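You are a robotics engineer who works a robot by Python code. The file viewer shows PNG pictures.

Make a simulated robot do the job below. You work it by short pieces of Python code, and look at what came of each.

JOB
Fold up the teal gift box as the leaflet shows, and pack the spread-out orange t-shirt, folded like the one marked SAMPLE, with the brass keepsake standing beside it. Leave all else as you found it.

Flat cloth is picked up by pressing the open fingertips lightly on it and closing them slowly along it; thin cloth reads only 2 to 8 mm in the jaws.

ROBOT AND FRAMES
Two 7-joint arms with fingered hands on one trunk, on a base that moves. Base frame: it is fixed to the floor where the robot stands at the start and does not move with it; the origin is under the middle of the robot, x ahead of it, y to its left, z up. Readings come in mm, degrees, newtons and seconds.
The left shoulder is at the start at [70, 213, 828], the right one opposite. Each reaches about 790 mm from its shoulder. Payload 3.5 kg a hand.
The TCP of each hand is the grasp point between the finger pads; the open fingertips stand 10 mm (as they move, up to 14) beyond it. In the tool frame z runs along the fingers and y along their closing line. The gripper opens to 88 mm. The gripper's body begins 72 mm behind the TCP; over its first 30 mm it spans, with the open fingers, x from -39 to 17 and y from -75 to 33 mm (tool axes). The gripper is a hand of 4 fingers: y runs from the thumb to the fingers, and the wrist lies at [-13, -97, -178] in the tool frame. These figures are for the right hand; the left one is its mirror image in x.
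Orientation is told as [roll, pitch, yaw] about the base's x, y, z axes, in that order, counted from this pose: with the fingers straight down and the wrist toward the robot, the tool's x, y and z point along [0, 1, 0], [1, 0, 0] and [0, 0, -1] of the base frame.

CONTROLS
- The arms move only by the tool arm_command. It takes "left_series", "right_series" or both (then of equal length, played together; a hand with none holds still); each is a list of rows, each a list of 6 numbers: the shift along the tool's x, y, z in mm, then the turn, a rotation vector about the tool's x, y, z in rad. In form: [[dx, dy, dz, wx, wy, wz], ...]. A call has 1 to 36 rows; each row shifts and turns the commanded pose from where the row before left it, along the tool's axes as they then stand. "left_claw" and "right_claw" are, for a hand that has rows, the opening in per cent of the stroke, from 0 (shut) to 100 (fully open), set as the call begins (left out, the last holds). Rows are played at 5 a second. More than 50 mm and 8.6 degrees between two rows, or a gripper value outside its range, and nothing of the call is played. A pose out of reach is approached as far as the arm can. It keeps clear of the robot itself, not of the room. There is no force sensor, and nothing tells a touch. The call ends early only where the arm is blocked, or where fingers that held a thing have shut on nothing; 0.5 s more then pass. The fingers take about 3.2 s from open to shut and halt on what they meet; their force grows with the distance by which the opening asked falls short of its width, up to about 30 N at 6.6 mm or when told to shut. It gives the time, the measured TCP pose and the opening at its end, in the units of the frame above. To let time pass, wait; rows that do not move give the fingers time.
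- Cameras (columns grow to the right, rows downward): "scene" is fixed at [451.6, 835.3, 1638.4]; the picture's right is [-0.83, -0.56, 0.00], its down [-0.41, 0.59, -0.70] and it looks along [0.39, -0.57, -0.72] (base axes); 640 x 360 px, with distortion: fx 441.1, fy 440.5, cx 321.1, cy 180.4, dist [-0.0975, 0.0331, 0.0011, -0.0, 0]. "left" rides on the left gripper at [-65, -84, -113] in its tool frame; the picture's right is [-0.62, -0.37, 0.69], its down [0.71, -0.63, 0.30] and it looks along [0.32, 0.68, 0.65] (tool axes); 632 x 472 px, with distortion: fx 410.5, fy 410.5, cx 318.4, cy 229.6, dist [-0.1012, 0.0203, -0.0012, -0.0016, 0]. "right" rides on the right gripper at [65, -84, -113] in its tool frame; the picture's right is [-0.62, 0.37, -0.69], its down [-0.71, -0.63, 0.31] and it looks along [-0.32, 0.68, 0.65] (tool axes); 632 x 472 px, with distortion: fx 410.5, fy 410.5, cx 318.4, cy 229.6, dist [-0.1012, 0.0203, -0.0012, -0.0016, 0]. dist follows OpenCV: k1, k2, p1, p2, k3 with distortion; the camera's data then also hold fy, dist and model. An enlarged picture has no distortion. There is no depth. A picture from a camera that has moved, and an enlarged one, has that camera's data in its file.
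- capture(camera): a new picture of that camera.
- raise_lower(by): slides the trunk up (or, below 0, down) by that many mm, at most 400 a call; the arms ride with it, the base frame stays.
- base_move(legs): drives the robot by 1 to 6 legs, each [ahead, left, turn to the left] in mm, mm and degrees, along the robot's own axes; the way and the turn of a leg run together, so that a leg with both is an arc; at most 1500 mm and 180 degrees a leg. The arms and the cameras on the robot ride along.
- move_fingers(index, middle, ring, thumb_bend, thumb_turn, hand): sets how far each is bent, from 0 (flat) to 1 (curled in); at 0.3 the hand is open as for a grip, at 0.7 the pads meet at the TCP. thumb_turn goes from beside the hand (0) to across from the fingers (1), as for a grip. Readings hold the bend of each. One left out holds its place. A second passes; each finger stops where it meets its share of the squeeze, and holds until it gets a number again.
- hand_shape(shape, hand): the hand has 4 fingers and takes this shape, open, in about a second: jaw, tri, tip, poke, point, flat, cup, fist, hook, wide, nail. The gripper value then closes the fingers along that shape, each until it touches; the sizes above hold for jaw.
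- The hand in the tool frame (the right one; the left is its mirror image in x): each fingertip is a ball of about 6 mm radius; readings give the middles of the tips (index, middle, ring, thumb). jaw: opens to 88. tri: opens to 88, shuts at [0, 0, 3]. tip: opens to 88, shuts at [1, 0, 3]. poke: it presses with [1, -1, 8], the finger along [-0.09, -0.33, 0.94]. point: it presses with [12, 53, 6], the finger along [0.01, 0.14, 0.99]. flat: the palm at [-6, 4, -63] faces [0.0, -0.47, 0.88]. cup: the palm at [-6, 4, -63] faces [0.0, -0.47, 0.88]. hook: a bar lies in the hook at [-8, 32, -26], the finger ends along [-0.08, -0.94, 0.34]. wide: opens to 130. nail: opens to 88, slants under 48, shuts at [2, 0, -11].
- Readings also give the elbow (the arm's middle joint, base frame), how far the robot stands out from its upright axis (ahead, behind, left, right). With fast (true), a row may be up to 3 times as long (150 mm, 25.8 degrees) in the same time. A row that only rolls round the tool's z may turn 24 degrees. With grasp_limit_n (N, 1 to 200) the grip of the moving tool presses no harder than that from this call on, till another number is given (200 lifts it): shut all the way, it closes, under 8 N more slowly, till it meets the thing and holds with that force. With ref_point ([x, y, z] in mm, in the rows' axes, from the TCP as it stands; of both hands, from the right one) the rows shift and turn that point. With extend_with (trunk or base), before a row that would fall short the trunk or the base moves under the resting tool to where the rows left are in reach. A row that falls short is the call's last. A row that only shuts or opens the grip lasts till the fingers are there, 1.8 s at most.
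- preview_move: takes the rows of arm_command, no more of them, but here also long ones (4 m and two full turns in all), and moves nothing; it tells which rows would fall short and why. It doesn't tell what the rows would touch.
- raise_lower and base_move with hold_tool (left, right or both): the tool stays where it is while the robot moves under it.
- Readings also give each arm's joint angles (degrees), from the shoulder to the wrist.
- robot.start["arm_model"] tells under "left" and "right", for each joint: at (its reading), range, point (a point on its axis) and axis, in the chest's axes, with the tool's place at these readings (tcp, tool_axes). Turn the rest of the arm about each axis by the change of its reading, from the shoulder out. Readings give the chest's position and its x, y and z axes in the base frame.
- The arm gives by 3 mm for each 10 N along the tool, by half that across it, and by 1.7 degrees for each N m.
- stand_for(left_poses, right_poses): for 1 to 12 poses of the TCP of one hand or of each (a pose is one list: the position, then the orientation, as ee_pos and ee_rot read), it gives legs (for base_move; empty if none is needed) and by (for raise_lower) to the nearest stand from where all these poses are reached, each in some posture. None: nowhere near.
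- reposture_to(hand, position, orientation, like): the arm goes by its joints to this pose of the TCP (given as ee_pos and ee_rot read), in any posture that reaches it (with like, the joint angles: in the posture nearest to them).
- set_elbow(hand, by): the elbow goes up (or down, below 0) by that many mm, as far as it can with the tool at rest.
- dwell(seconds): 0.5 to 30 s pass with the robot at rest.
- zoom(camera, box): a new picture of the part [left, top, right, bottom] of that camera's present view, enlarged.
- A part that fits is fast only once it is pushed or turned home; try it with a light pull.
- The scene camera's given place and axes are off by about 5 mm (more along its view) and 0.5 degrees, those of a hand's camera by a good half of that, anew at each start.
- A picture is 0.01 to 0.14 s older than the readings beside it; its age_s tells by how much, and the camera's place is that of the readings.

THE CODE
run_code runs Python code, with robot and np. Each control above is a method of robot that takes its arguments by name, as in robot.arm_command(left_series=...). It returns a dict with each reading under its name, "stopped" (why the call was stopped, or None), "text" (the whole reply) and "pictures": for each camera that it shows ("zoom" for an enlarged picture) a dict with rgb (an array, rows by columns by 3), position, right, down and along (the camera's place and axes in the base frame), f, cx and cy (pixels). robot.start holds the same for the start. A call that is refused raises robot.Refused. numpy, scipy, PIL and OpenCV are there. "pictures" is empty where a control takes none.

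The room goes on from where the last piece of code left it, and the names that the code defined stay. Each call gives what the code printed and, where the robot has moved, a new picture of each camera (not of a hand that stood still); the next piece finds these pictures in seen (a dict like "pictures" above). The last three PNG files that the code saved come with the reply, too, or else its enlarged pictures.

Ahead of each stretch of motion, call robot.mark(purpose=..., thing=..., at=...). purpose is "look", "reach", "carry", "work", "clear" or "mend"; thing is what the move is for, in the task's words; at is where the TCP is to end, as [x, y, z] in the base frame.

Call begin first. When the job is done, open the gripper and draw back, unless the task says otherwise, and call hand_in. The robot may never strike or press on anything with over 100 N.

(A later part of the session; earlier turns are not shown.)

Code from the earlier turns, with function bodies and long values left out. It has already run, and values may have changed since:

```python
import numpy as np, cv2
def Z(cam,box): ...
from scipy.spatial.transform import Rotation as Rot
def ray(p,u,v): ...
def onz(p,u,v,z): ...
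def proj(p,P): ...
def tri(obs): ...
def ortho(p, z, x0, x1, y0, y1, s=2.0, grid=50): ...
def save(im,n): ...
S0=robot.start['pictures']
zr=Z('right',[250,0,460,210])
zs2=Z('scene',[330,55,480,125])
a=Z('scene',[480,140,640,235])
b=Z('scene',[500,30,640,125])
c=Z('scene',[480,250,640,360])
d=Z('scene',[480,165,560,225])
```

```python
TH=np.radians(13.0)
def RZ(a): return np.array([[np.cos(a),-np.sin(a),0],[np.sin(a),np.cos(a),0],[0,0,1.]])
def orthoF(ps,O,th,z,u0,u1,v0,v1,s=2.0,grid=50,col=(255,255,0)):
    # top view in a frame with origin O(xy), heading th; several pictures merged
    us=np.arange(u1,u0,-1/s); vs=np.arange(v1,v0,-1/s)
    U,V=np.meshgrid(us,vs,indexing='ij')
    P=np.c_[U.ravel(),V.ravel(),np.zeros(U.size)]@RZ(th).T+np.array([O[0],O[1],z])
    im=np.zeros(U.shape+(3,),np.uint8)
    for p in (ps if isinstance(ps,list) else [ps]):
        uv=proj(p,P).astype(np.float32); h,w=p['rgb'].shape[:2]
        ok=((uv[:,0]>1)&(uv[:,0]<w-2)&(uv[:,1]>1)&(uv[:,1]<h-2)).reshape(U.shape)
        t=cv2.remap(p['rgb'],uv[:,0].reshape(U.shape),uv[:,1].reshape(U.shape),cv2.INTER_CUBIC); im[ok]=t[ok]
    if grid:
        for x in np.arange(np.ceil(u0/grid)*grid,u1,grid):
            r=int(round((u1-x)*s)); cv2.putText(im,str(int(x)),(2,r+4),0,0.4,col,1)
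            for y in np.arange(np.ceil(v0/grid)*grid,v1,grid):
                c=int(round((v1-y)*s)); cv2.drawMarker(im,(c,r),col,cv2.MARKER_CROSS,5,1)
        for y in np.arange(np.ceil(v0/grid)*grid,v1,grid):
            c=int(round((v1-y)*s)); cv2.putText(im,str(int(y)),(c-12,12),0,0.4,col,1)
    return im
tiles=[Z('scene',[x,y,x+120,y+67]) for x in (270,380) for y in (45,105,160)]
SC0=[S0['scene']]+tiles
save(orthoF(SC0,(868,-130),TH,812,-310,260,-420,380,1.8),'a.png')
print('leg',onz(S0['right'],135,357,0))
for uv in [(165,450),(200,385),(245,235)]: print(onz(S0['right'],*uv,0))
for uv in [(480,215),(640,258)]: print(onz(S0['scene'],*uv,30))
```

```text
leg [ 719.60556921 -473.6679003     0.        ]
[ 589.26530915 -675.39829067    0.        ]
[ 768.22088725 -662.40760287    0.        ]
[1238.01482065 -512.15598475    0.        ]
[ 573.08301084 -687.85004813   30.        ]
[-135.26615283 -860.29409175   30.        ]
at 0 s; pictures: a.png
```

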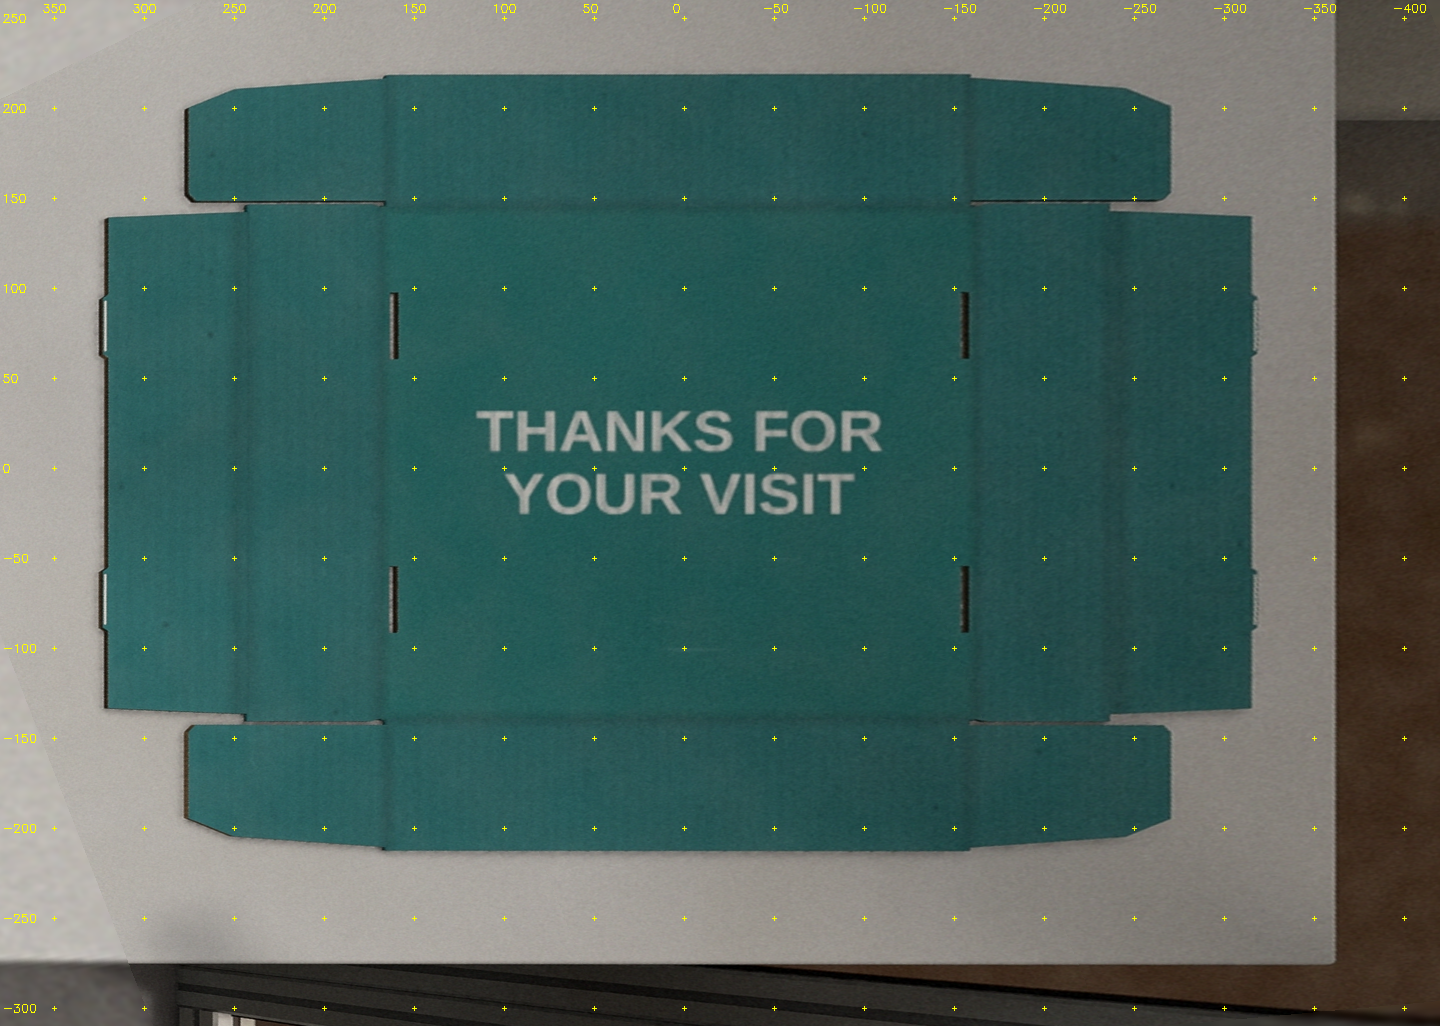

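```python
from scipy.optimize import least_squares
AM=robot.start['arm_model']
R0=np.array([[0,1,0],[1,0,0],[0,0,-1.]]).T   # columns: tool x,y,z
def rpy2R(r): return Rot.from_euler('xyz',r,degrees=True).as_matrix()@R0
def R2rpy(R): return Rot.from_matrix(R@R0.T).as_euler('xyz',degrees=True)
def fk(h,q):
    m=AM[h]; R=np.eye(3); t=np.zeros(3); pts=[]
    for i in range(7):
        a=np.array(m['axis'][i]);a=a/np.linalg.norm(a); p=np.array(m['point'][i])
        pts.append(R@p+t)
        Ri=Rot.from_rotvec(a*np.radians(q[i]-m['at'][i])).as_matrix()
        t=R@(p-Ri@p)+t; R=R@Ri
    return R@np.array(m['tcp'])+t, R@np.array(m['tool_axes']).T, pts
def ik(h,P,R,q0=None,w=0.02):
    m=AM[h]; lo=np.array(m['range'])[:,0]+2; hi=np.array(m['range'])[:,1]-2
    mid=np.array([50,30,0,70,0,0,0.]) if q0 is None else np.array(q0,float)
    def f(q):
        p,r,_=fk(h,q)
        return np.r_[p-P,300*Rot.from_matrix(r@R.T).as_rotvec(),w*(q-mid)]
    s=least_squares(f,np.clip(mid,lo+1,hi-1),bounds=(lo,hi))
    return s.x, np.linalg.norm(s.fun[:6])
def ori(yaw=0,tilt=0,roll=0):
    # tilt>0: fingers point ahead; roll>0: fingers point to the tool's left; then yaw about z
    return RZ(np.radians(yaw))@Rot.from_euler('x',roll,degrees=True).as_matrix()@Rot.from_euler('y',-tilt,degrees=True).as_matrix()@R0
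for H in (1050,1130,1200):
  print('chest',H)
  for (x,y,z,yaw,tilt) in [(680,-150,812,0,0),(680,-150,812,0,15),(720,-150,812,0,15),(330,-150,812,0,0),(330,-150,812,0,25),(480,-380,812,-60,0),(480,-380,812,-90,10),(480,-250,900,90,0),(480,-250,900,-90,0),(480,-100,812,0,0),(480,-380,812,90,0)]:
    q,e=ik('right',np.array([x,y,z-H]),ori(yaw,tilt))
    print((x,y,z,yaw,tilt),q.round(),round(e,1),'elbow',(fk('right',q)[2][3]+[0,0,H]).round())
```

```text
chest 1050
(680, -150, 812, 0, 0) [117.  -1.  11.  67.  12. -12.  -3.] 0.0 elbow [ 344. -202. 1157.]
(680, -150, 812, 0, 15) [118.   3.  16.  81.  14.  15.  -6.] 0.0 elbow [ 341. -220. 1166.]
(720, -150, 812, 0, 15) [113.  -0.  12.  67.  11.   6.  -5.] 0.0 elbow [ 351. -205. 1138.]
(330, -150, 812, 0, 0) [111.  29.  67. 142.  82.  28.  23.] 55.6 elbow [ 327. -331. 1136.]
(330, -150, 812, 0, 25) [104. -21.  -2. 142. -65. 110. -48.] 80.2 elbow [ 343. -108. 1091.]
(480, -380, 812, -60, 0) [137.  11.  -2. 113.  34.   4.  43.] 0.0 elbow [ 288. -271. 1241.]
(480, -380, 812, -90, 10) [125.   4.   8.  99.  59. -15.  68.] 0.0 elbow [ 326. -230. 1196.]
(480, -250, 900, 90, 0) [136.  16. -21.  87. -61. -48. -70.] 0.0 elbow [ 282. -305. 1234.]
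(480, -250, 900, -90, 0) [138.  -0.  25.  99.  68. -34.  66.] 0.0 elbow [ 283. -200. 1254.]
(480, -100, 812, 0, 0) [134.   6.  33. 121.  36.  19.  12.] 0.0 elbow [ 299. -228. 1236.]
(480, -380, 812, 90, 0) [111.  33. -24.  53. -81. -52. -62.] 0.0 elbow [ 301. -385. 1112.]
chest 1130
(680, -150, 812, 0, 0) [105.  -2.  10.  61.  10.  -7.  -3.] 0.0 elbow [ 360. -198. 1179.]
(680, -150, 812, 0, 15) [106.   1.  14.  74.  11.  20.  -5.] 0.0 elbow [ 359. -213. 1185.]
(720, -150, 812, 0, 15) [100.  -2.  10.  58.   9.  10.  -4.] 0.0 elbow [ 363. -199. 1154.]
(330, -150, 812, 0, 0) [100.  18.  50. 142.  82.  53.  40.] 21.5 elbow [ 355. -282. 1161.]
(330, -150, 812, 0, 25) [ 96. -21.  -7. 142. -43. 111. -23.] 17.9 elbow [ 346. -110. 1129.]
(480, -380, 812, -60, 0) [122.  15.   3. 107.  37.  12.  46.] 0.0 elbow [ 325. -289. 1257.]
(480, -380, 812, -90, 10) [111.   6.  11.  92.  61.  -9.  72.] 0.0 elbow [ 353. -239. 1210.]
(480, -250, 900, 90, 0) [125.  16. -21.  87. -58. -39. -78.] 0.0 elbow [ 313. -302. 1272.]
(480, -250, 900, -90, 0) [127.   0.  25.  99.  65. -25.  74.] 0.0 elbow [ 319. -203. 1288.]
(480, -100, 812, 0, 0) [119.   3.  30. 115.  34.  30.  11.] 0.0 elbow [ 338. -215. 1253.]
(480, -380, 812, 90, 0) [ 96.  35. -18.  44. -78. -47. -66.] 0.0 elbow [ 307. -388. 1129.]
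chest 1200
(680, -150, 812, 0, 0) [92. -3.  7. 49.  8. -6. -2.] 0.0 elbow [ 363. -191. 1184.]
(680, -150, 812, 0, 15) [94. -1. 12. 62.  9. 21. -5.] 0.0 elbow [ 364. -203. 1191.]
(720, -150, 812, 0, 15) [86. -4.  7. 43.  7.  9. -3.] 0.0 elbow [ 360. -191. 1152.]
(330, -150, 812, 0, 0) [100.  -6.  24. 136.  61.  62.  52.] 0.1 elbow [ 360. -169. 1223.]
(330, -150, 812, 0, 25) [ 83.  11.  18. 132.   9. 109. -13.] 0.0 elbow [ 354. -258. 1138.]
(480, -380, 812, -60, 0) [108.  18.   8.  99.  39.  18.  45.] 0.0 elbow [ 344. -302. 1262.]
(480, -380, 812, -90, 10) [98.  7. 14. 81. 62. -5. 71.] 0.0 elbow [ 363. -242. 1214.]
(480, -250, 900, 90, 0) [114.  16. -20.  82. -58. -33. -81.] 0.0 elbow [ 336. -302. 1292.]
(480, -250, 900, -90, 0) [116.   0.  25.  94.  64. -18.  77.] 0.0 elbow [ 345. -202. 1306.]
(480, -100, 812, 0, 0) [106.   2.  27. 107.  31.  36.   7.] 0.0 elbow [ 359. -209. 1260.]
(480, -380, 812, 90, 0) [ 83.  38.   1.  37. -65. -55. -76.] 0.0 elbow [ 295. -395. 1142.]
at 0 s; pictures: none, as the robot has not moved
```

```python
LOG=[]; VIEWS=[]
def brief(r):
    for k in ('t','stopped','left_ee_pos','left_ee_rot','right_ee_pos','right_ee_rot','robot x, y, heading','chest position','stands out'):
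        print(k,r.get(k),end=' | ')
    print()
ST=robot.start
def keep(r):
    global ST
    ST=r; LOG.append({k:v for k,v in r.items() if k!='pictures'}); return r
def snap(tag,cams=('left','right')):
    d={}
    for c in cams:
        p=robot.capture(camera=c)['pictures'][c]; p['cam']=c; p['tag']=tag; p['st']={k:v for k,v in ST.items() if k!='pictures'}; VIEWS.append(p); d[c]=p
    return d
for c in ('left','right'):
    p=S0[c]; p['cam']=c; p['tag']='start'; VIEWS.append(p)
robot.mark(purpose='reach',thing='teal gift box',at=[750,70,1310])
r=keep(robot.raise_lower(by=330)); brief(r)
V1=snap('raised')
r=keep(robot.base_move(legs=[[329,-211,13]])); brief(r); print(r['text'])
V2=snap('stand')
save(np.hstack([V1['left']['rgb'],V1['right']['rgb']]),'a.png')
```

```text
t 4.6 | stopped None | left_ee_pos [442.2, 155.1, 1310.2] | left_ee_rot [0.3, 0.6, 0.0] | right_ee_pos [488.8, -277.4, 1274.6] | right_ee_rot [0.2, -0.3, -0.1] | robot x, y, heading [2.3, -1.7, 0.0] | chest position [2.9, -0.0, 1157.6] | stands out [560.0, 260.0, 370.0, 360.0] | 
t 8.5 | stopped None | left_ee_pos [746.9, 78.8, 1310.5] | left_ee_rot [0.3, 0.6, 12.9] | right_ee_pos [888.9, -332.6, 1274.4] | right_ee_rot [0.3, -0.3, 12.9] | robot x, y, heading [354.4, -172.6, 12.7] | chest position [353.7, -171.1, 1158.2] | stands out [550.0, 260.0, 370.0, 350.0] | 
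t: 8.5
left_ee_pos: [746.9, 78.8, 1310.5]
left_ee_rot: [0.3, 0.6, 12.9]
left_finger_gap: 87.7
left_shape: jaw
left_bend: [0.3, 0.3, 0.3, 0.3, 0.97]
left_fingertips: [[-4.8, 49.1, 2.1], [8.9, 49.9, 3.0], [22.9, 50.0, -1.0], [-0.1, -50.3, 0.7]]
left_joint angles: [169.6, 21.3, 55.4, 87.8, 76.2, -39.9, -31.3]
left_elbow: [417.9, 150.0, 1434.2]
right_ee_pos: [888.9, -332.6, 1274.4]
right_ee_rot: [0.3, -0.3, 12.9]
right_finger_gap: 87.7
right_shape: jaw
right_bend: [0.3, 0.3, 0.3, 0.3, 0.97]
right_fingertips: [[5.4, 49.3, 2.4], [-8.6, 49.4, 2.8], [-22.6, 50.2, -0.7], [-0.3, -50.3, 0.1]]
right_joint angles: [167.3, -14.4, -45.9, 89.5, -58.3, -38.6, 19.5]
right_elbow: [536.0, -292.9, 1437.9]
trunk travel left (down, up): [-721.0, 119.0]
robot x, y, heading: [354.4, -172.6, 12.7]
stands out: [550.0, 260.0, 370.0, 350.0]
chest position: [353.7, -171.1, 1158.2]
chest axes: [[0.9745, 0.2244, -0.0022], [-0.2244, 0.9745, 0.0], [0.0022, 0.0005, 1.0]]
at 9 s; pictures: scene, right, left, a.png
```

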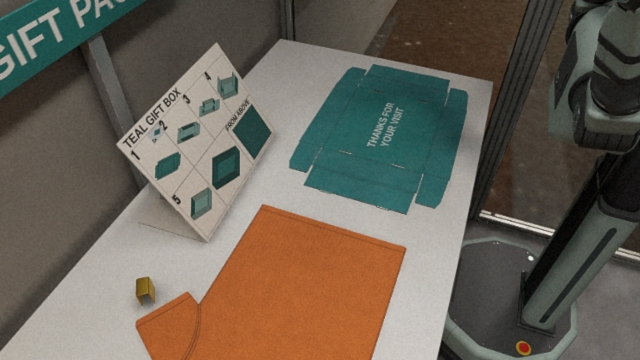

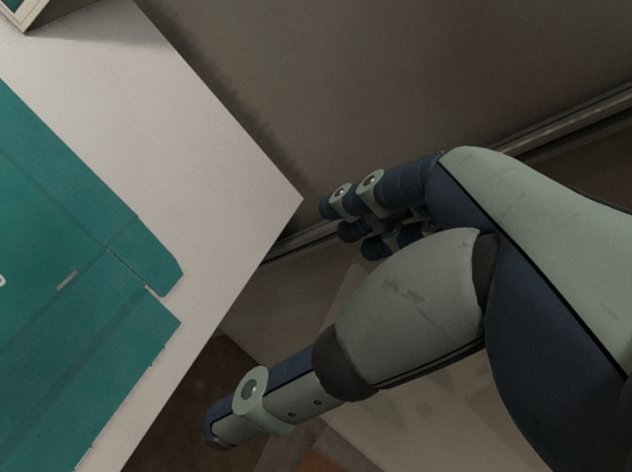

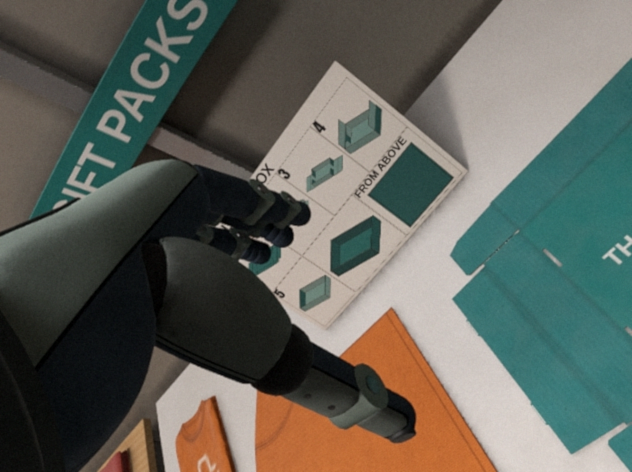

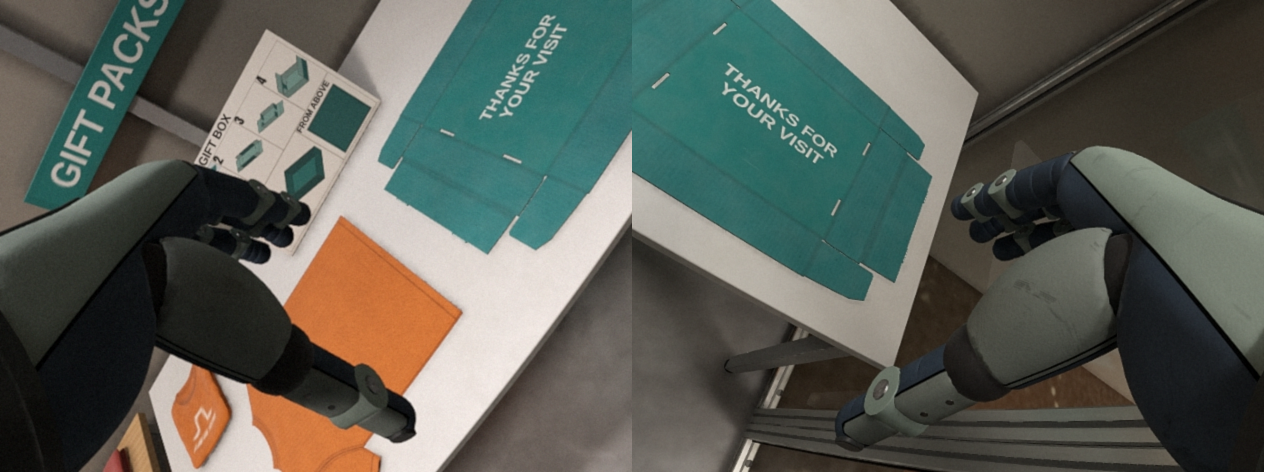

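```python
O0=np.array([868,-130.])+ (RZ(TH)@[3,3,0])[:2]
zsam=Z('left',[140,380,260,472])
save(zsam['rgb'],'a.png')
save(orthoF(V1['left'],O0,TH,812,-350,550,200,1500,1.0,100),'b.png')
save(np.hstack([orthoF(V1['left'],O0,TH,812,-300,260,-100,380,1.4),orthoF(V1['right'],O0,TH,812,-300,260,-400,200,1.4)]),'c.png')
```

```text
at 9 s; pictures: a.png, b.png, c.png
```

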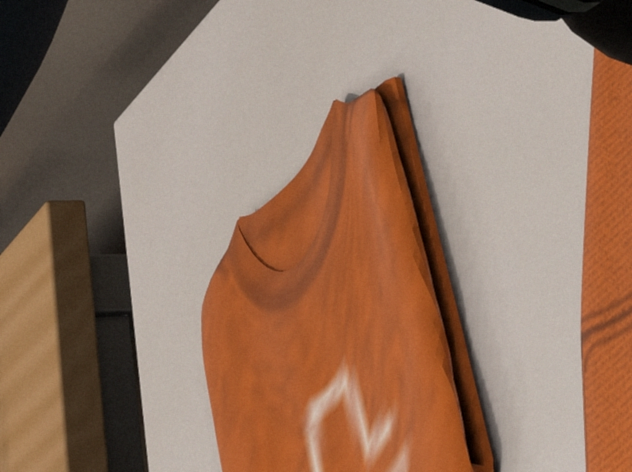

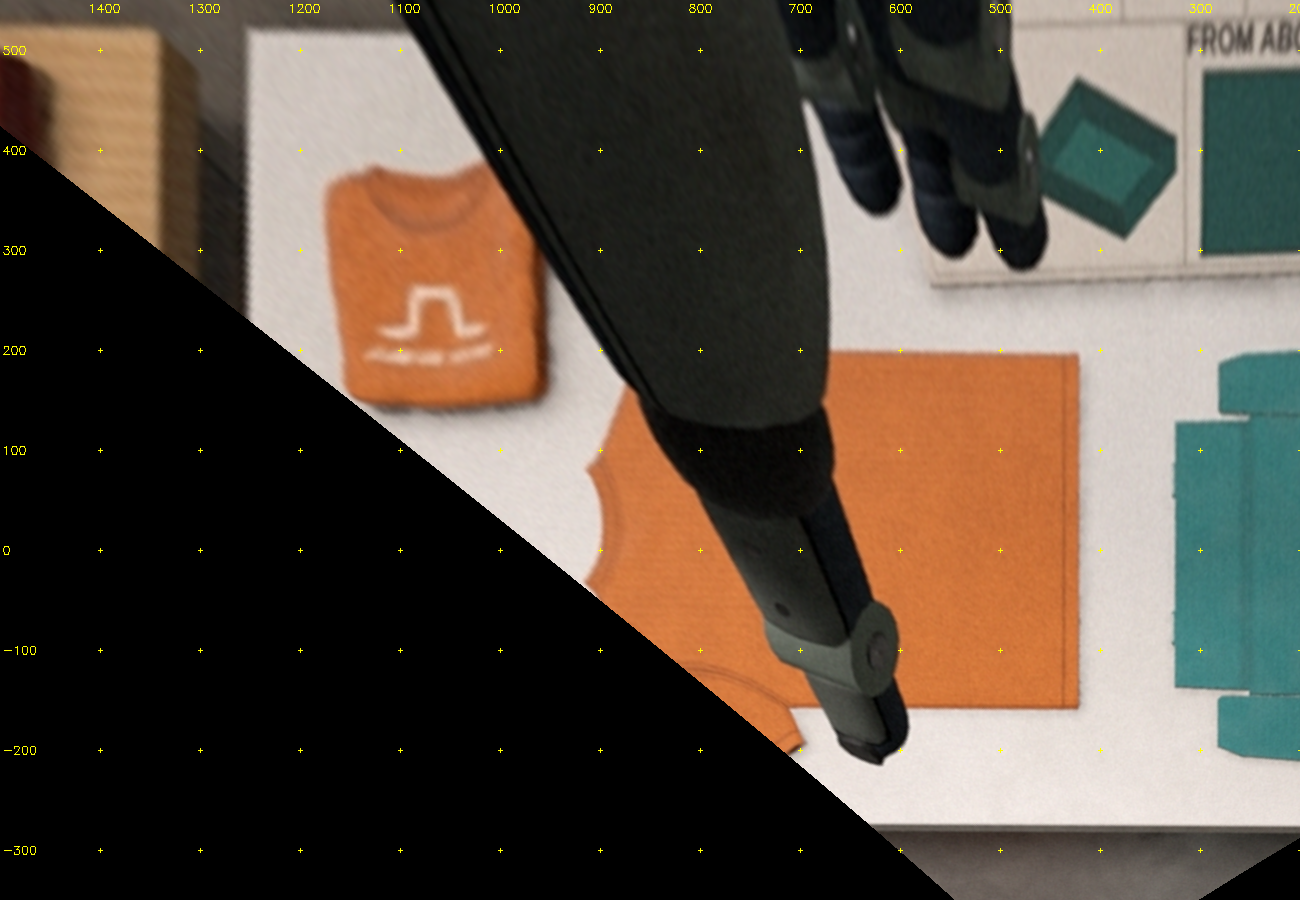

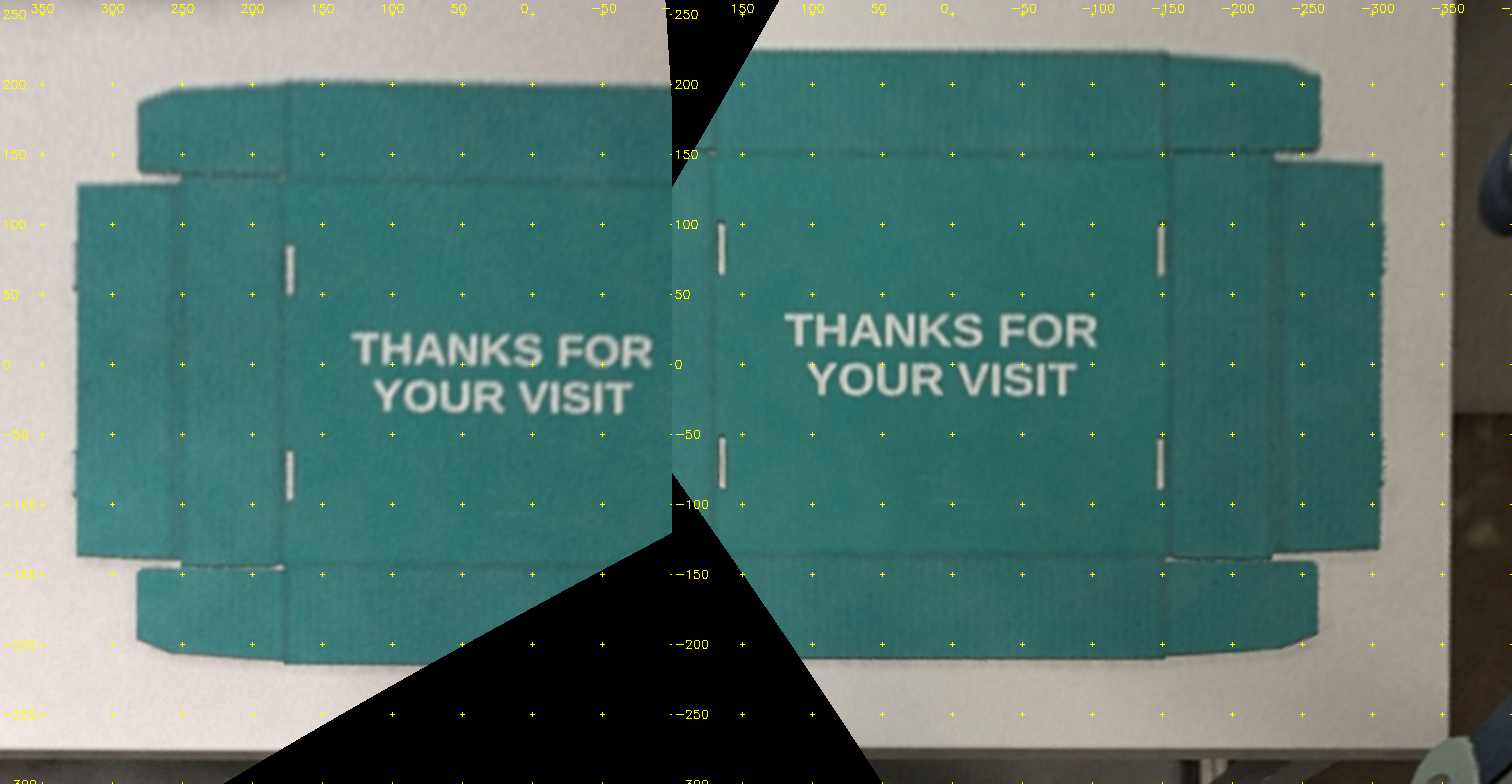

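```python
def teal(im):
    f=im.astype(np.float32); return np.clip(((f[...,1]-f[...,0])/(f[...,1]+f[...,0]+20)),0,0.25)/0.25
FEAT=[(su*u,sv*v) for su in(1,-1) for sv in (1,-1) for (u,v) in [(136,318.5),(147,273),(200,268),(76,158.5),(143,240),(76,320),(215,162.5)]]
FEAT+=[(0,80),(0,-70),(0,0)]
REF=orthoF(SC0,O0,TH,812,-260,260,-360,360,2.0,0); REFt=teal(REF)
def match(p,O,th,z,rad=22,srch=22,thr=0.85,feats=FEAT):
    im=orthoF(p,O,th,z,-260-srch,260+srch,-360-srch,360+srch,2.0,0); t=teal(im); valid=im.sum(2)>0
    out=[]
    for (u,v) in feats:
        r=int(round((260-u)*2)); c=int(round((360-v)*2)); R=rad*2; S=srch*2
        T=REFt[r-R:r+R,c-R:c+R]; W=t[r-R:r+R+2*S,c-R:c+R+2*S]
        m=cv2.matchTemplate(W,T,cv2.TM_CCOEFF_NORMED); _,mx,_,(x,y)=cv2.minMaxLoc(m)
        if mx<thr or not(0<x<2*S and 0<y<2*S) or not valid[r-R+y:r+R+y,c-R+x:c+R+x].all(): continue
        dx=0.5*(m[y,x-1]-m[y,x+1])/(m[y,x-1]-2*m[y,x]+m[y,x+1]); dy=0.5*(m[y-1,x]-m[y+1,x])/(m[y-1,x]-2*m[y,x]+m[y+1,x])
        uu=u-(y+dy-S)/2; vv=v-(x+dx-S)/2
        P=RZ(th)@[uu,vv,0]+[O[0],O[1],z]
        out.append(((u,v),proj(p,P)[0],mx))
    return out
OBS=[]
for p in VIEWS:
    m=match(p,O0,TH,812,srch=26); print(p['cam'],p['tag'],len(m))
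    OBS.append((p,m))
def corr(p,x):
    M=np.array([p['right'],p['down'],p['along']],float).T
    U,_,Vt=np.linalg.svd(M); M=U@Vt
    M2=M@Rot.from_rotvec(np.radians(x[:3])).as_matrix()
    q=dict(p); q['right'],q['down'],q['along']=M2.T; q['position']=np.array(p['position'])+M@x[3:6]; return q
PREF={f:proj(S0['scene'],RZ(TH)@[f[0],f[1],0]+[O0[0],O0[1],812])[0] for f in FEAT}
def bundle(OBS,show=True):
    n=len(OBS)
    def res(x,dbg=False):
        sc=corr(S0['scene'],x[0:6]); C={'left':x[6:12],'right':x[12:18]}; z=x[18]
        PT={f:onz(sc,*PREF[f],z) for f in FEAT}
        out=[x[0:3]/0.5,x[3:6]/6,x[6:9]/0.4,x[9:12]/3,x[12:15]/0.4,x[15:18]/3]
        for i,(p,m) in enumerate(OBS):
            e=x[19+6*i:25+6*i]; out+=[e[:3]/0.12,e[3:]/1.2]
            if not m: continue
            q=corr(p,C[p['cam']]+e)
            d=proj(q,[PT[f] for f,_,_ in m])-np.array([uv for _,uv,_ in m])
            d=d/0.6; out.append((d/np.sqrt(np.sqrt(1+(d/2)**2))).ravel())
            if dbg: print(p['cam'],p['tag'],len(m),'rms px',round(float(np.sqrt(np.median(d**2))*0.6),2),e.round(2))
        if dbg: return PT
        return np.concatenate(out)
    x0=np.zeros(19+6*n); x0[18]=812
    s=least_squares(res,x0); PT=res(s.x,True)
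    cov=np.linalg.inv(s.jac.T@s.jac)
    print('scene',s.x[:6].round(2),'L',s.x[6:12].round(2),'R',s.x[12:18].round(2),'z',s.x[18].round(1),'+-',np.sqrt(cov[18,18]).round(1))
    A=np.array([[f[0],f[1]] for f in FEAT]); B=np.array([PT[f][:2] for f in FEAT])
    a=(A[:,0]+1j*A[:,1]); b=B[:,0]+1j*B[:,1]; k=np.vdot(a-a.mean(),b-b.mean())/np.vdot(a-a.mean(),a-a.mean()); c=b.mean()-k*a.mean()
    print('centre',np.round(c,1),'scale',abs(k).round(4),'heading',np.degrees(np.angle(k)).round(2))
    return s.x,np.array([c.real,c.imag]),np.angle(k),abs(k)
XB,OB,THB,KB=bundle(OBS)
```

```text
left start 8
right start 7
left raised 14
right raised 18
left stand 8
right stand 7
left start 8 rms px 0.15 [ 0.02 -0.04 -0.03 -0.47 -0.07  0.19]
right start 7 rms px 0.19 [-0.   -0.03 -0.03 -0.32 -0.26  0.15]
left raised 14 rms px 0.25 [ 0.01  0.03  0.02  0.17  0.48 -0.99]
right raised 18 rms px 0.25 [-0.04 -0.01 -0.01 -0.13  0.22  0.57]
left stand 8 rms px 0.16 [ 0.    0.01 -0.03  0.05 -0.18 -0.39]
right stand 7 rms px 0.16 [ 0.01  0.01  0.02  0.15 -0.19  0.03]
scene [-0.32 -0.02  0.04 -4.12  1.13  8.19] L [ 0.31 -0.04 -0.47 -1.58  1.44 -7.42] R [-0.3  -0.28 -0.31 -1.92 -1.51  4.66] z 804.3 +- 2.7
centre (871.6-118.2j) scale 0.9892 heading 12.95
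at 9 s; pictures: none, as the robot has not moved
```

```python
CAL={'scene':XB[0:6],'left':XB[6:12],'right':XB[12:18]}
def pose(h,st=None):
    st=st or ST; return np.array(st[h+'_ee_pos'],float),rpy2R(st[h+'_ee_rot'])
def tips(h,st=None):
    st=st or ST; P,R=pose(h,st); return P+np.array(st[h+'_fingertips'])@R.T
def drawball(im,p,C,r=6,col=(255,0,0)):
    d=C-p['position']; d=d/np.linalg.norm(d); a=np.cross(d,[0.3,0.2,1]);a/=np.linalg.norm(a); b=np.cross(d,a)
    t=np.linspace(0,2*np.pi,40); uv=proj(p,C+r*(np.outer(np.cos(t),a)+np.outer(np.sin(t),b)))
    cv2.polylines(im,[(uv*16).astype(np.int32)],True,col,1,cv2.LINE_AA,4)
rows=[]
for h,bs in (('left',([340,360,450,455],[220,180,330,275])),('right',([180,370,290,465],[305,175,415,270]))):
    row=[]
    for b in bs:
        p=Z(h,b); im=np.clip(p['rgb']*1.6,0,255).astype(np.uint8)
        for C in tips(h):
            drawball(im,p,C,6,(255,0,0)); drawball(im,corr(p,CAL[h]),C,6,(255,255,0))
        row.append(im)
    rows.append(np.hstack(row))
save(np.vstack(rows),'a.png')
```

```text
at 9 s; pictures: a.png
```

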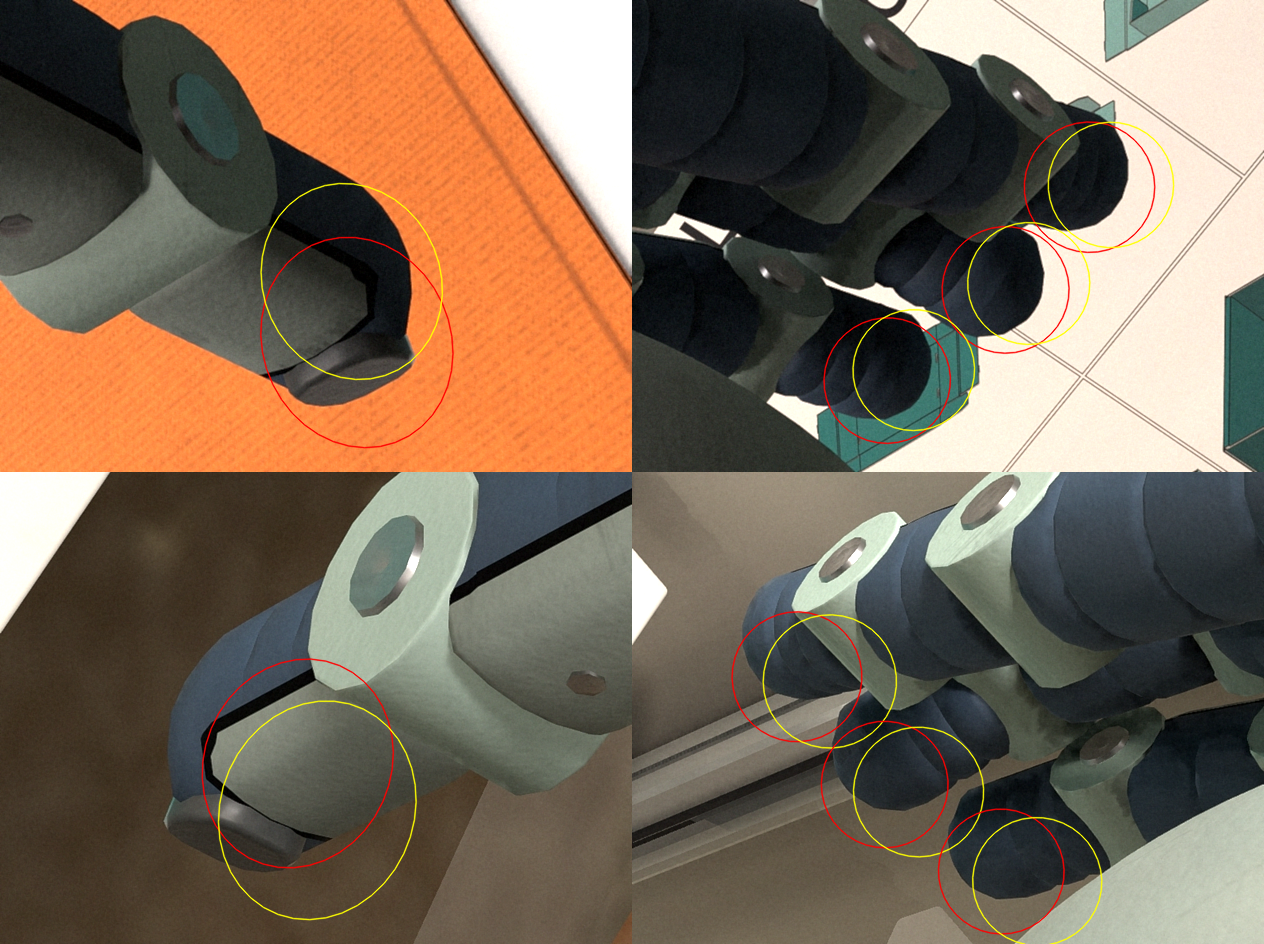

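```python
from scipy.spatial.transform import Slerp
from scipy.ndimage import gaussian_filter1d
FO=np.array([OB[0],OB[1],801.]); FT=THB
def W(u,v,z): return FO+RZ(FT)@np.array([u,v,z],float)
def toW(P): return (np.asarray(P)-FO)@RZ(FT)
def OW(yaw=0,tilt=0,roll=0): return RZ(FT)@ori(yaw,tilt,roll)
CMD={h:pose(h) for h in('left','right')}
def path(h,wps,v=40,wd=7.0,n=None,smooth=0.0,ease=True):
    # wps: list of (P,R); returns evenly timed poses, corners rounded by `smooth` (rows)
    Ps=[CMD[h][0]]+[np.array(p,float) for p,_ in wps]; Rs=[CMD[h][1]]+[r for _,r in wps]
    vs=v if isinstance(v,(list,tuple)) else [v]*len(wps)
    T=[0]
    for i in range(1,len(Ps)):
        a=np.degrees(np.linalg.norm(Rot.from_matrix(Rs[i-1].T@Rs[i]).as_rotvec()))
        T.append(T[-1]+max(np.linalg.norm(Ps[i]-Ps[i-1])/vs[i-1],a/wd,1e-3))
    T=np.array(T); N=n or int(np.ceil(T[-1]+(1.5 if ease else 0)))
    tt=np.linspace(0,T[-1],400); P=np.array([np.interp(tt,T,np.array(Ps)[:,k]) for k in range(3)]).T
    Q=Slerp(T,Rot.from_matrix(Rs))(tt).as_quat()
    for i in range(1,len(Q)):
        if Q[i]@Q[i-1]<0: Q[i]*=-1
    if smooth>0:
        sg=smooth/T[-1]*400; pad=lambda A: np.vstack([2*A[0]-A[:0:-1],A,2*A[-1]-A[-2::-1]])
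        P=gaussian_filter1d(pad(P),sg,axis=0)[399:799]; Q=gaussian_filter1d(pad(Q),sg,axis=0)[399:799]
    wgt=np.ones(N)
    if ease and N>=4: wgt[0]=wgt[-1]=0.4; wgt[1]=wgt[-2]=0.85
    s=np.cumsum(wgt)/wgt.sum()*399; out=[]
    for x in s:
        p=np.array([np.interp(x,np.arange(400),P[:,k]) for k in range(3)]); q=np.array([np.interp(x,np.arange(400),Q[:,k]) for k in range(4)])
        out.append((p,Rot.from_quat(q).as_matrix()))
    out[-1]=(Ps[-1],Rs[-1]); return out
def rows(h,poses):
    P,R=CMD[h]; out=[]
    for p,r in poses:
        out.append([float(x) for x in np.r_[R.T@(p-P),Rot.from_matrix(R.T@r).as_rotvec()]]); P,R=p,r
    return out
def plan(L=None,R=None,**kw):
    d={h:w for h,w in(('left',L),('right',R)) if w}
    ps={h:path(h,w,**kw) for h,w in d.items()}; N=max(len(p) for p in ps.values())
    kw['n']=N; return {h:path(h,w,**kw) for h,w in d.items()}
def preview(ps):
    r=robot.preview_move(**{h+'_series':rows(h,p) for h,p in ps.items()}); print(r['text']); return r
def show(hs=('left','right')):
    for h in hs:
        P,R=pose(h); e=P-CMD[h][0]; a=np.degrees(Rot.from_matrix(R@CMD[h][1].T).as_rotvec())@RZ(FT)
        print(h,'tcp',toW(P).round(1),'err',(e@RZ(FT)).round(1),'rot err',a.round(1),'gap',ST[h+'_finger_gap'],'q',np.round(ST[h+'_joint angles']))
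        print('   tips',toW(tips(h)).round(1).tolist(),'tool',ST[h+'_fingertips'],'bend',ST[h+'_bend'])
def run(ps,lc=None,rc=None,quiet=False,**kw):
    a={h+'_series':rows(h,p) for h,p in ps.items()}
    if lc is not None: a['left_claw']=lc
    if rc is not None: a['right_claw']=rc
    r=keep(robot.arm_command(**a,**kw))
    for h,p in ps.items(): CMD[h]=p[-1]
    if r['stopped']: print('STOPPED',r['stopped'])
    if not quiet: print('t',r['t'],'chest z',r['chest position'][2]); show(ps.keys())
    return r
ps=plan(L=[(W(-20,100,120),OW(-30,0))],R=[(W(185,-90,120),OW(0,22))])
print(len(ps['left'])); r=preview(ps); print(r.keys())
```

```text
13
every row is in reach
left fingertips at the last pose, as now bent (base frame): [[875.0, -44.0, 920.0], [880.0, -31.0, 919.0], [884.0, -18.0, 922.0], [781.0, -11.0, 921.0]]
right fingertips at the last pose, as now bent (base frame): [[1115.0, -149.0, 938.0], [1119.0, -163.0, 938.0], [1122.0, -177.0, 940.0], [1026.0, -175.0, 902.0]]
dict_keys(['stopped', 'text', 'every row is in reach', 'left fingertips at the last pose, as now bent (base frame)', 'right fingertips at the last pose, as now bent (base frame)', 'pictures'])
at 9 s; pictures: scene
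```

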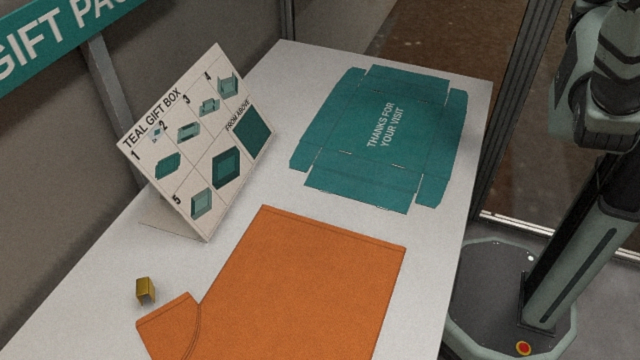

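```python
robot.mark(purpose='reach',thing='far long wall of the teal gift box',at=W(185,-90,90).tolist())
keep(robot.hand_shape(shape='hook',hand='right'))
keep(robot.hand_shape(shape='nail',hand='left'))
print(ST['left_fingertips'],ST['left_bend'],ST['right_fingertips'],ST['right_bend'],ST['right_finger_gap'])
ps=plan(L=[(W(-20,100,70),OW(-30,0))],R=[(W(170,-90,90),OW(0,22))])
r=run(ps,lc=45,rc=100)
V3=snap('pre')
a=Z('scene',[300,40,480,160]); save(a['rgb'],'a.png')
```

```text
[[0.5, 48.6, 2.1], [7.1, -3.0, -35.2], [21.7, -7.2, -43.6], [-0.1, -50.3, 0.7]] [0.31, 0.9, 0.93, 0.33, 0.97] [[6.5, 28.4, -14.1], [-8.8, 31.0, -9.5], [-24.1, 25.8, -12.7], [40.2, 40.0, -34.4]] [0.59, 0.52, 0.58, 0.75, 0.13] 40.0
t 14.8 chest z 1158.6
left tcp [-20.5 100.8  70.4] err [-0.5  0.8  0.4] rot err [0.  0.1 0. ] gap 39.4 q [112.  19.  48. 110.  30.  21. -36.]
   tips [[1.9, 86.9, 82.2], [-20.0, 108.9, 109.3], [-15.0, 122.1, 116.3], [-43.1, 113.8, 81.6]] tool [[-0.8, 26.3, -11.8], [7.3, -3.7, -38.9], [21.2, -6.0, -45.9], [0.0, -26.1, -11.2]] bend [0.6, 0.93, 0.95, 0.39, 1.0]
right tcp [169.3 -90.4  90.7] err [-0.7 -0.4  0.7] rot err [ 0.3 -0.  -0. ] gap 40.0 q [115. -11.  -3.  83.   4.  26.  12.]
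   tips [[190.3, -84.1, 114.4], [194.4, -99.4, 111.1], [188.4, -114.7, 112.0], [193.5, -50.5, 137.8]] tool [[6.5, 28.4, -14.1], [-8.8, 31.0, -9.5], [-24.1, 25.8, -12.7], [40.2, 40.0, -34.4]] bend [0.59, 0.52, 0.58, 0.75, 0.13]
at 15 s; pictures: scene, right, left, a.png
```

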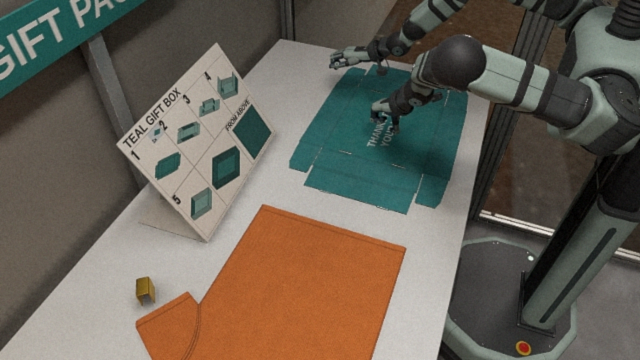

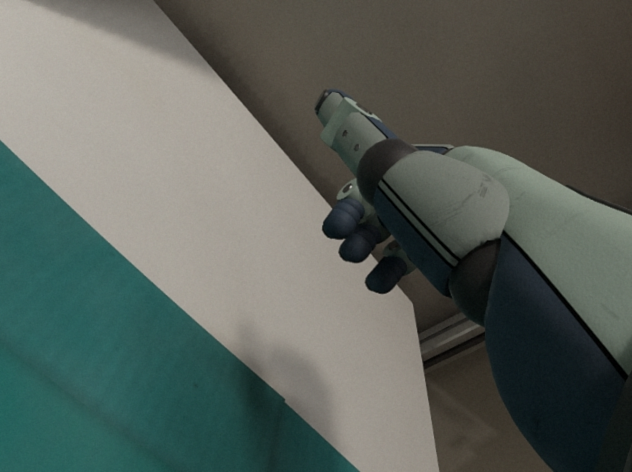

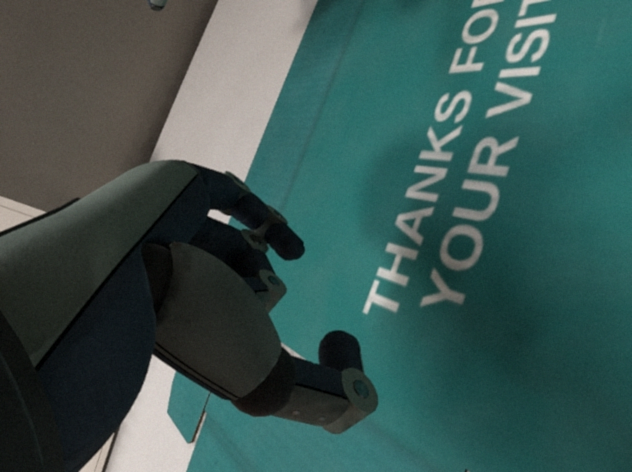

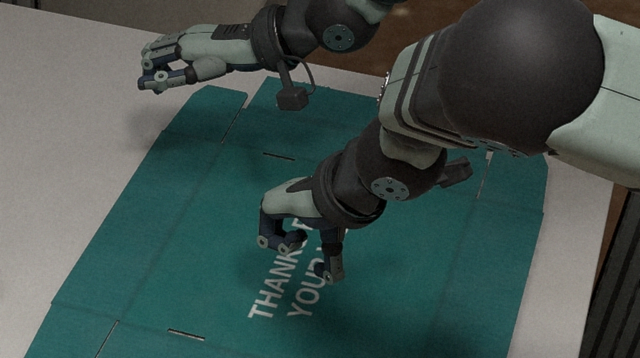

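```python
def br(im,g=1.8): return (255*np.clip(im/255.*1.0,0,1)**(1/g)).astype(np.uint8)
a=Z('scene',[322,40,372,76]); b=Z('scene',[362,95,412,140]); c=Z('left',[220,170,330,280]); d=Z('left',[290,320,400,440]); e=Z('right',[305,170,425,305]); f=Z('right',[295,80,395,160])
save(br(np.hstack([a['rgb'],b['rgb']])),'a.png')
save(br(np.vstack([np.hstack([c['rgb'],d['rgb']]),np.hstack([e['rgb'],f['rgb']])])),'b.png')
```

```text
at 15 s; pictures: a.png, b.png
```

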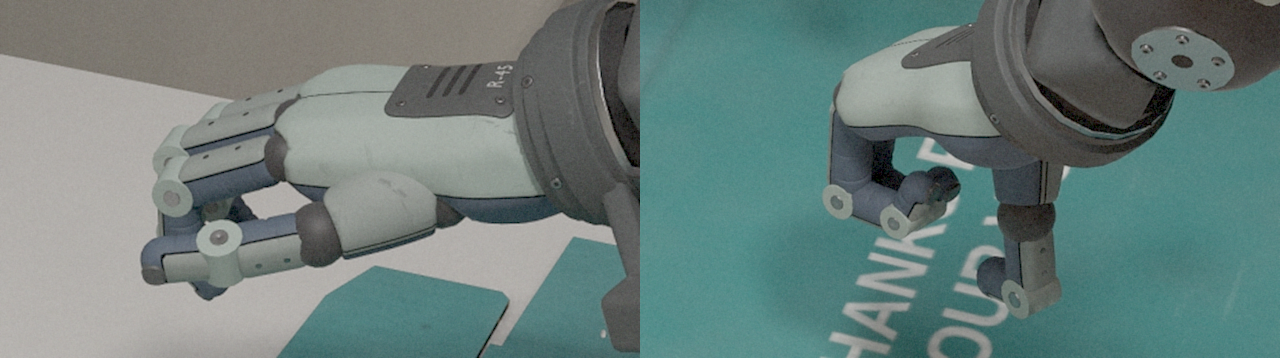

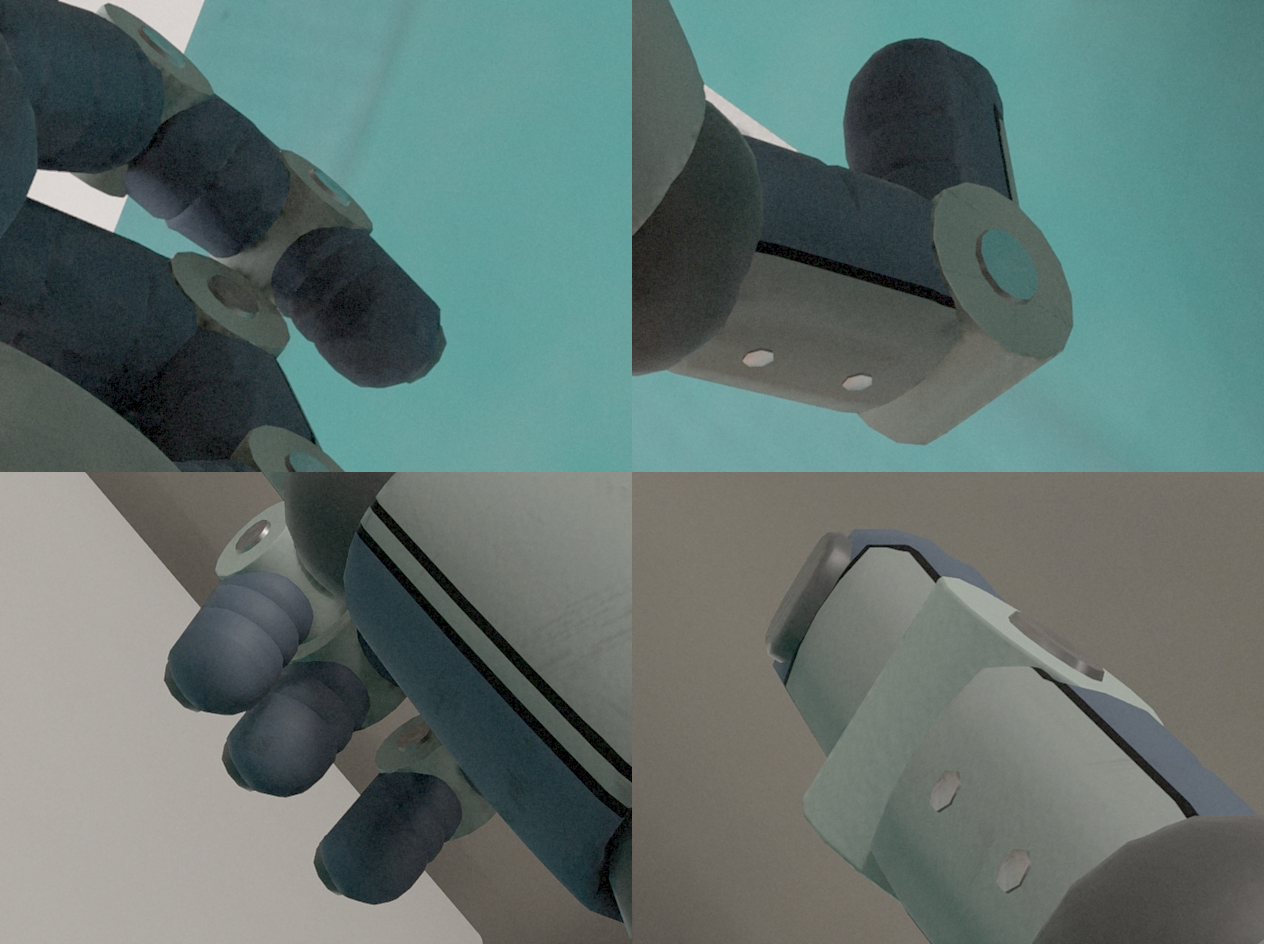

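```python
def chest(st=None):
    st=st or ST; return np.array(st['chest position'],float),np.array(st['chest axes'],float).T
def ikW(h,P,R,du=0,dz=0,dv=0,q0=None):
    c,A=chest(); c=c+RZ(FT)@[du,dv,dz]
    q,e=ik(h,A.T@(P-c),A.T@R,q0 if q0 is not None else [90,15,0,80,0,0,0])
    pts=[toW(c+A@p) for p in fk(h,q)[2]]
    return q.round(),round(e,1),pts[3].round(),pts[5].round()
def at(tip,R,off): return W(*tip)-R@np.array(off,float)
RING=[-24.1,25.8,-12.7]
print('robot in W',toW(chest()[0]))
for du,dz in [(0,0),(0,-80),(40,0),(60,0),(60,40),(100,0)]:
    print('--',du,dz)
    for tl in (10,20):
        R=OW(-8,tl,6); print(' far',tl,ikW('right',at((226,-115,7),R,RING),R,du,dz)[:2])
    for yaw,v,tl in ((0,110,10),(-25,60,10),(0,0,10),(-25,-60,10)):
        R=OW(yaw,tl); print(' near',yaw,v,ikW('left',at((-226,v,7),R,[0,-26,-11]),R,du,dz)[:2])
print(OW(0,0,6)@np.array([1,0,0]))
```

```text
robot in W [-514.75521534   64.73538851  357.6       ]
-- 0 0
 far 10 (array([90., -4.,  7., 44., 10.,  2.,  7.]), np.float64(0.0))
 far 20 (array([89., -4., 10., 49., 12., 18.,  7.]), np.float64(0.0))
 near 0 110 (array([ 73.,  20.,  47., 135., -24., 105., -73.]), np.float64(0.0))
 near -25 60 (array([ 66.,  25.,  62., 132.,  -2.,  85., -82.]), np.float64(0.1))
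 near 0 0 (array([ 54.,   6.,  69., 118., -14., 110., -82.]), np.float64(0.0))
 near -25 -60 (array([ 46.,   5.,  86., 113.,  21.,  90., -82.]), np.float64(0.0))
-- 0 -80
 far 10 (array([105.,  -3.,   9.,  58.,  11.,   1.,   8.]), np.float64(0.0))
 far 20 (array([104.,  -3.,  11.,  64.,  14.,  17.,   8.]), np.float64(0.0))
 near 0 110 (array([119., -21.,  55., 142.,  82.,  31.,  75.]), np.float64(27.8))
 near -25 60 (array([115., -21.,  57., 142.,  82.,  48.,  55.]), np.float64(4.2))
 near 0 0 (array([116., -21.,  67., 125.,  82.,  25.,  57.]), np.float64(46.0))
 near -25 -60 (array([103., -21.,  72., 117.,  82.,  42.,  27.]), np.float64(17.1))
-- 40 0
 far 10 (array([98., -2., 10., 64., 11., 13.,  8.]), np.float64(0.0))
 far 20 (array([96., -2., 12., 67., 14., 28.,  8.]), np.float64(0.0))
 near 0 110 (array([ 73.,  12.,  41., 138., -23., 112., -63.]), np.float64(0.0))
 near -25 60 (array([ 75.,  13.,  46., 136., -12.,  93., -74.]), np.float64(0.0))
 near 0 0 (array([ 49.,   6.,  71., 121.,  -0., 113., -72.]), np.float64(9.0))
 near -25 -60 (array([ 49.,   2.,  75., 116.,   6.,  95., -86.]), np.float64(0.0))
-- 60 0
 far 10 (array([101.,  -1.,  11.,  71.,  12.,  18.,   8.]), np.float64(0.0))
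 far 20 (array([98., -1., 13., 73., 15., 33.,  8.]), np.float64(0.0))
 near 0 110 (array([ 62.,  20.,  53., 139.,  -1., 113., -57.]), np.float64(7.4))
 near -25 60 (array([ 76.,   8.,  42., 137., -13.,  97., -69.]), np.float64(0.0))
 near 0 0 (array([ 49.,   6.,  69., 122.,  -0., 113., -69.]), np.float64(19.2))
 near -25 -60 (array([ 51.,   0.,  70., 117.,   2.,  98., -85.]), np.float64(0.0))
-- 60 40
 far 10 (array([94., -2., 10., 64., 11., 18.,  7.]), np.float64(0.0))
 far 20 (array([90., -2., 12., 66., 14., 33.,  7.]), np.float64(0.0))
 near 0 110 (array([ 67.,  10.,  38., 132., -15., 111., -53.]), np.float64(0.0))
 near -25 60 (array([ 73.,   6.,  41., 130.,  -1.,  94., -56.]), np.float64(0.0))
 near 0 0 (array([ 50.,   1.,  61., 116.,  -5., 113., -66.]), np.float64(0.1))
 near -25 -60 (array([ 51.,  -1.,  67., 111.,  13.,  93., -71.]), np.float64(0.0))
-- 100 0
 far 10 (array([105.,   0.,  12.,  84.,  14.,  26.,   9.]), np.float64(0.0))
 far 20 (array([101.,   1.,  15.,  85.,  18.,  41.,  10.]), np.float64(0.0))
 near 0 110 (array([ 63.,  18.,  47., 141.,  -1., 113., -50.]), np.float64(29.6))
 near -25 60 (array([ 74.,  -1.,  39., 139., -12., 106., -62.]), np.float64(0.0))
 near 0 0 (array([ 49.,   4.,  64., 123.,  -0., 113., -64.]), np.float64(39.4))
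 near -25 -60 (array([ 52.,  -5.,  63., 119.,  -2., 104., -81.]), np.float64(0.0))
[-0.22293131  0.96921382  0.10452846]
at 15 s; pictures: none, as the robot has not moved
```

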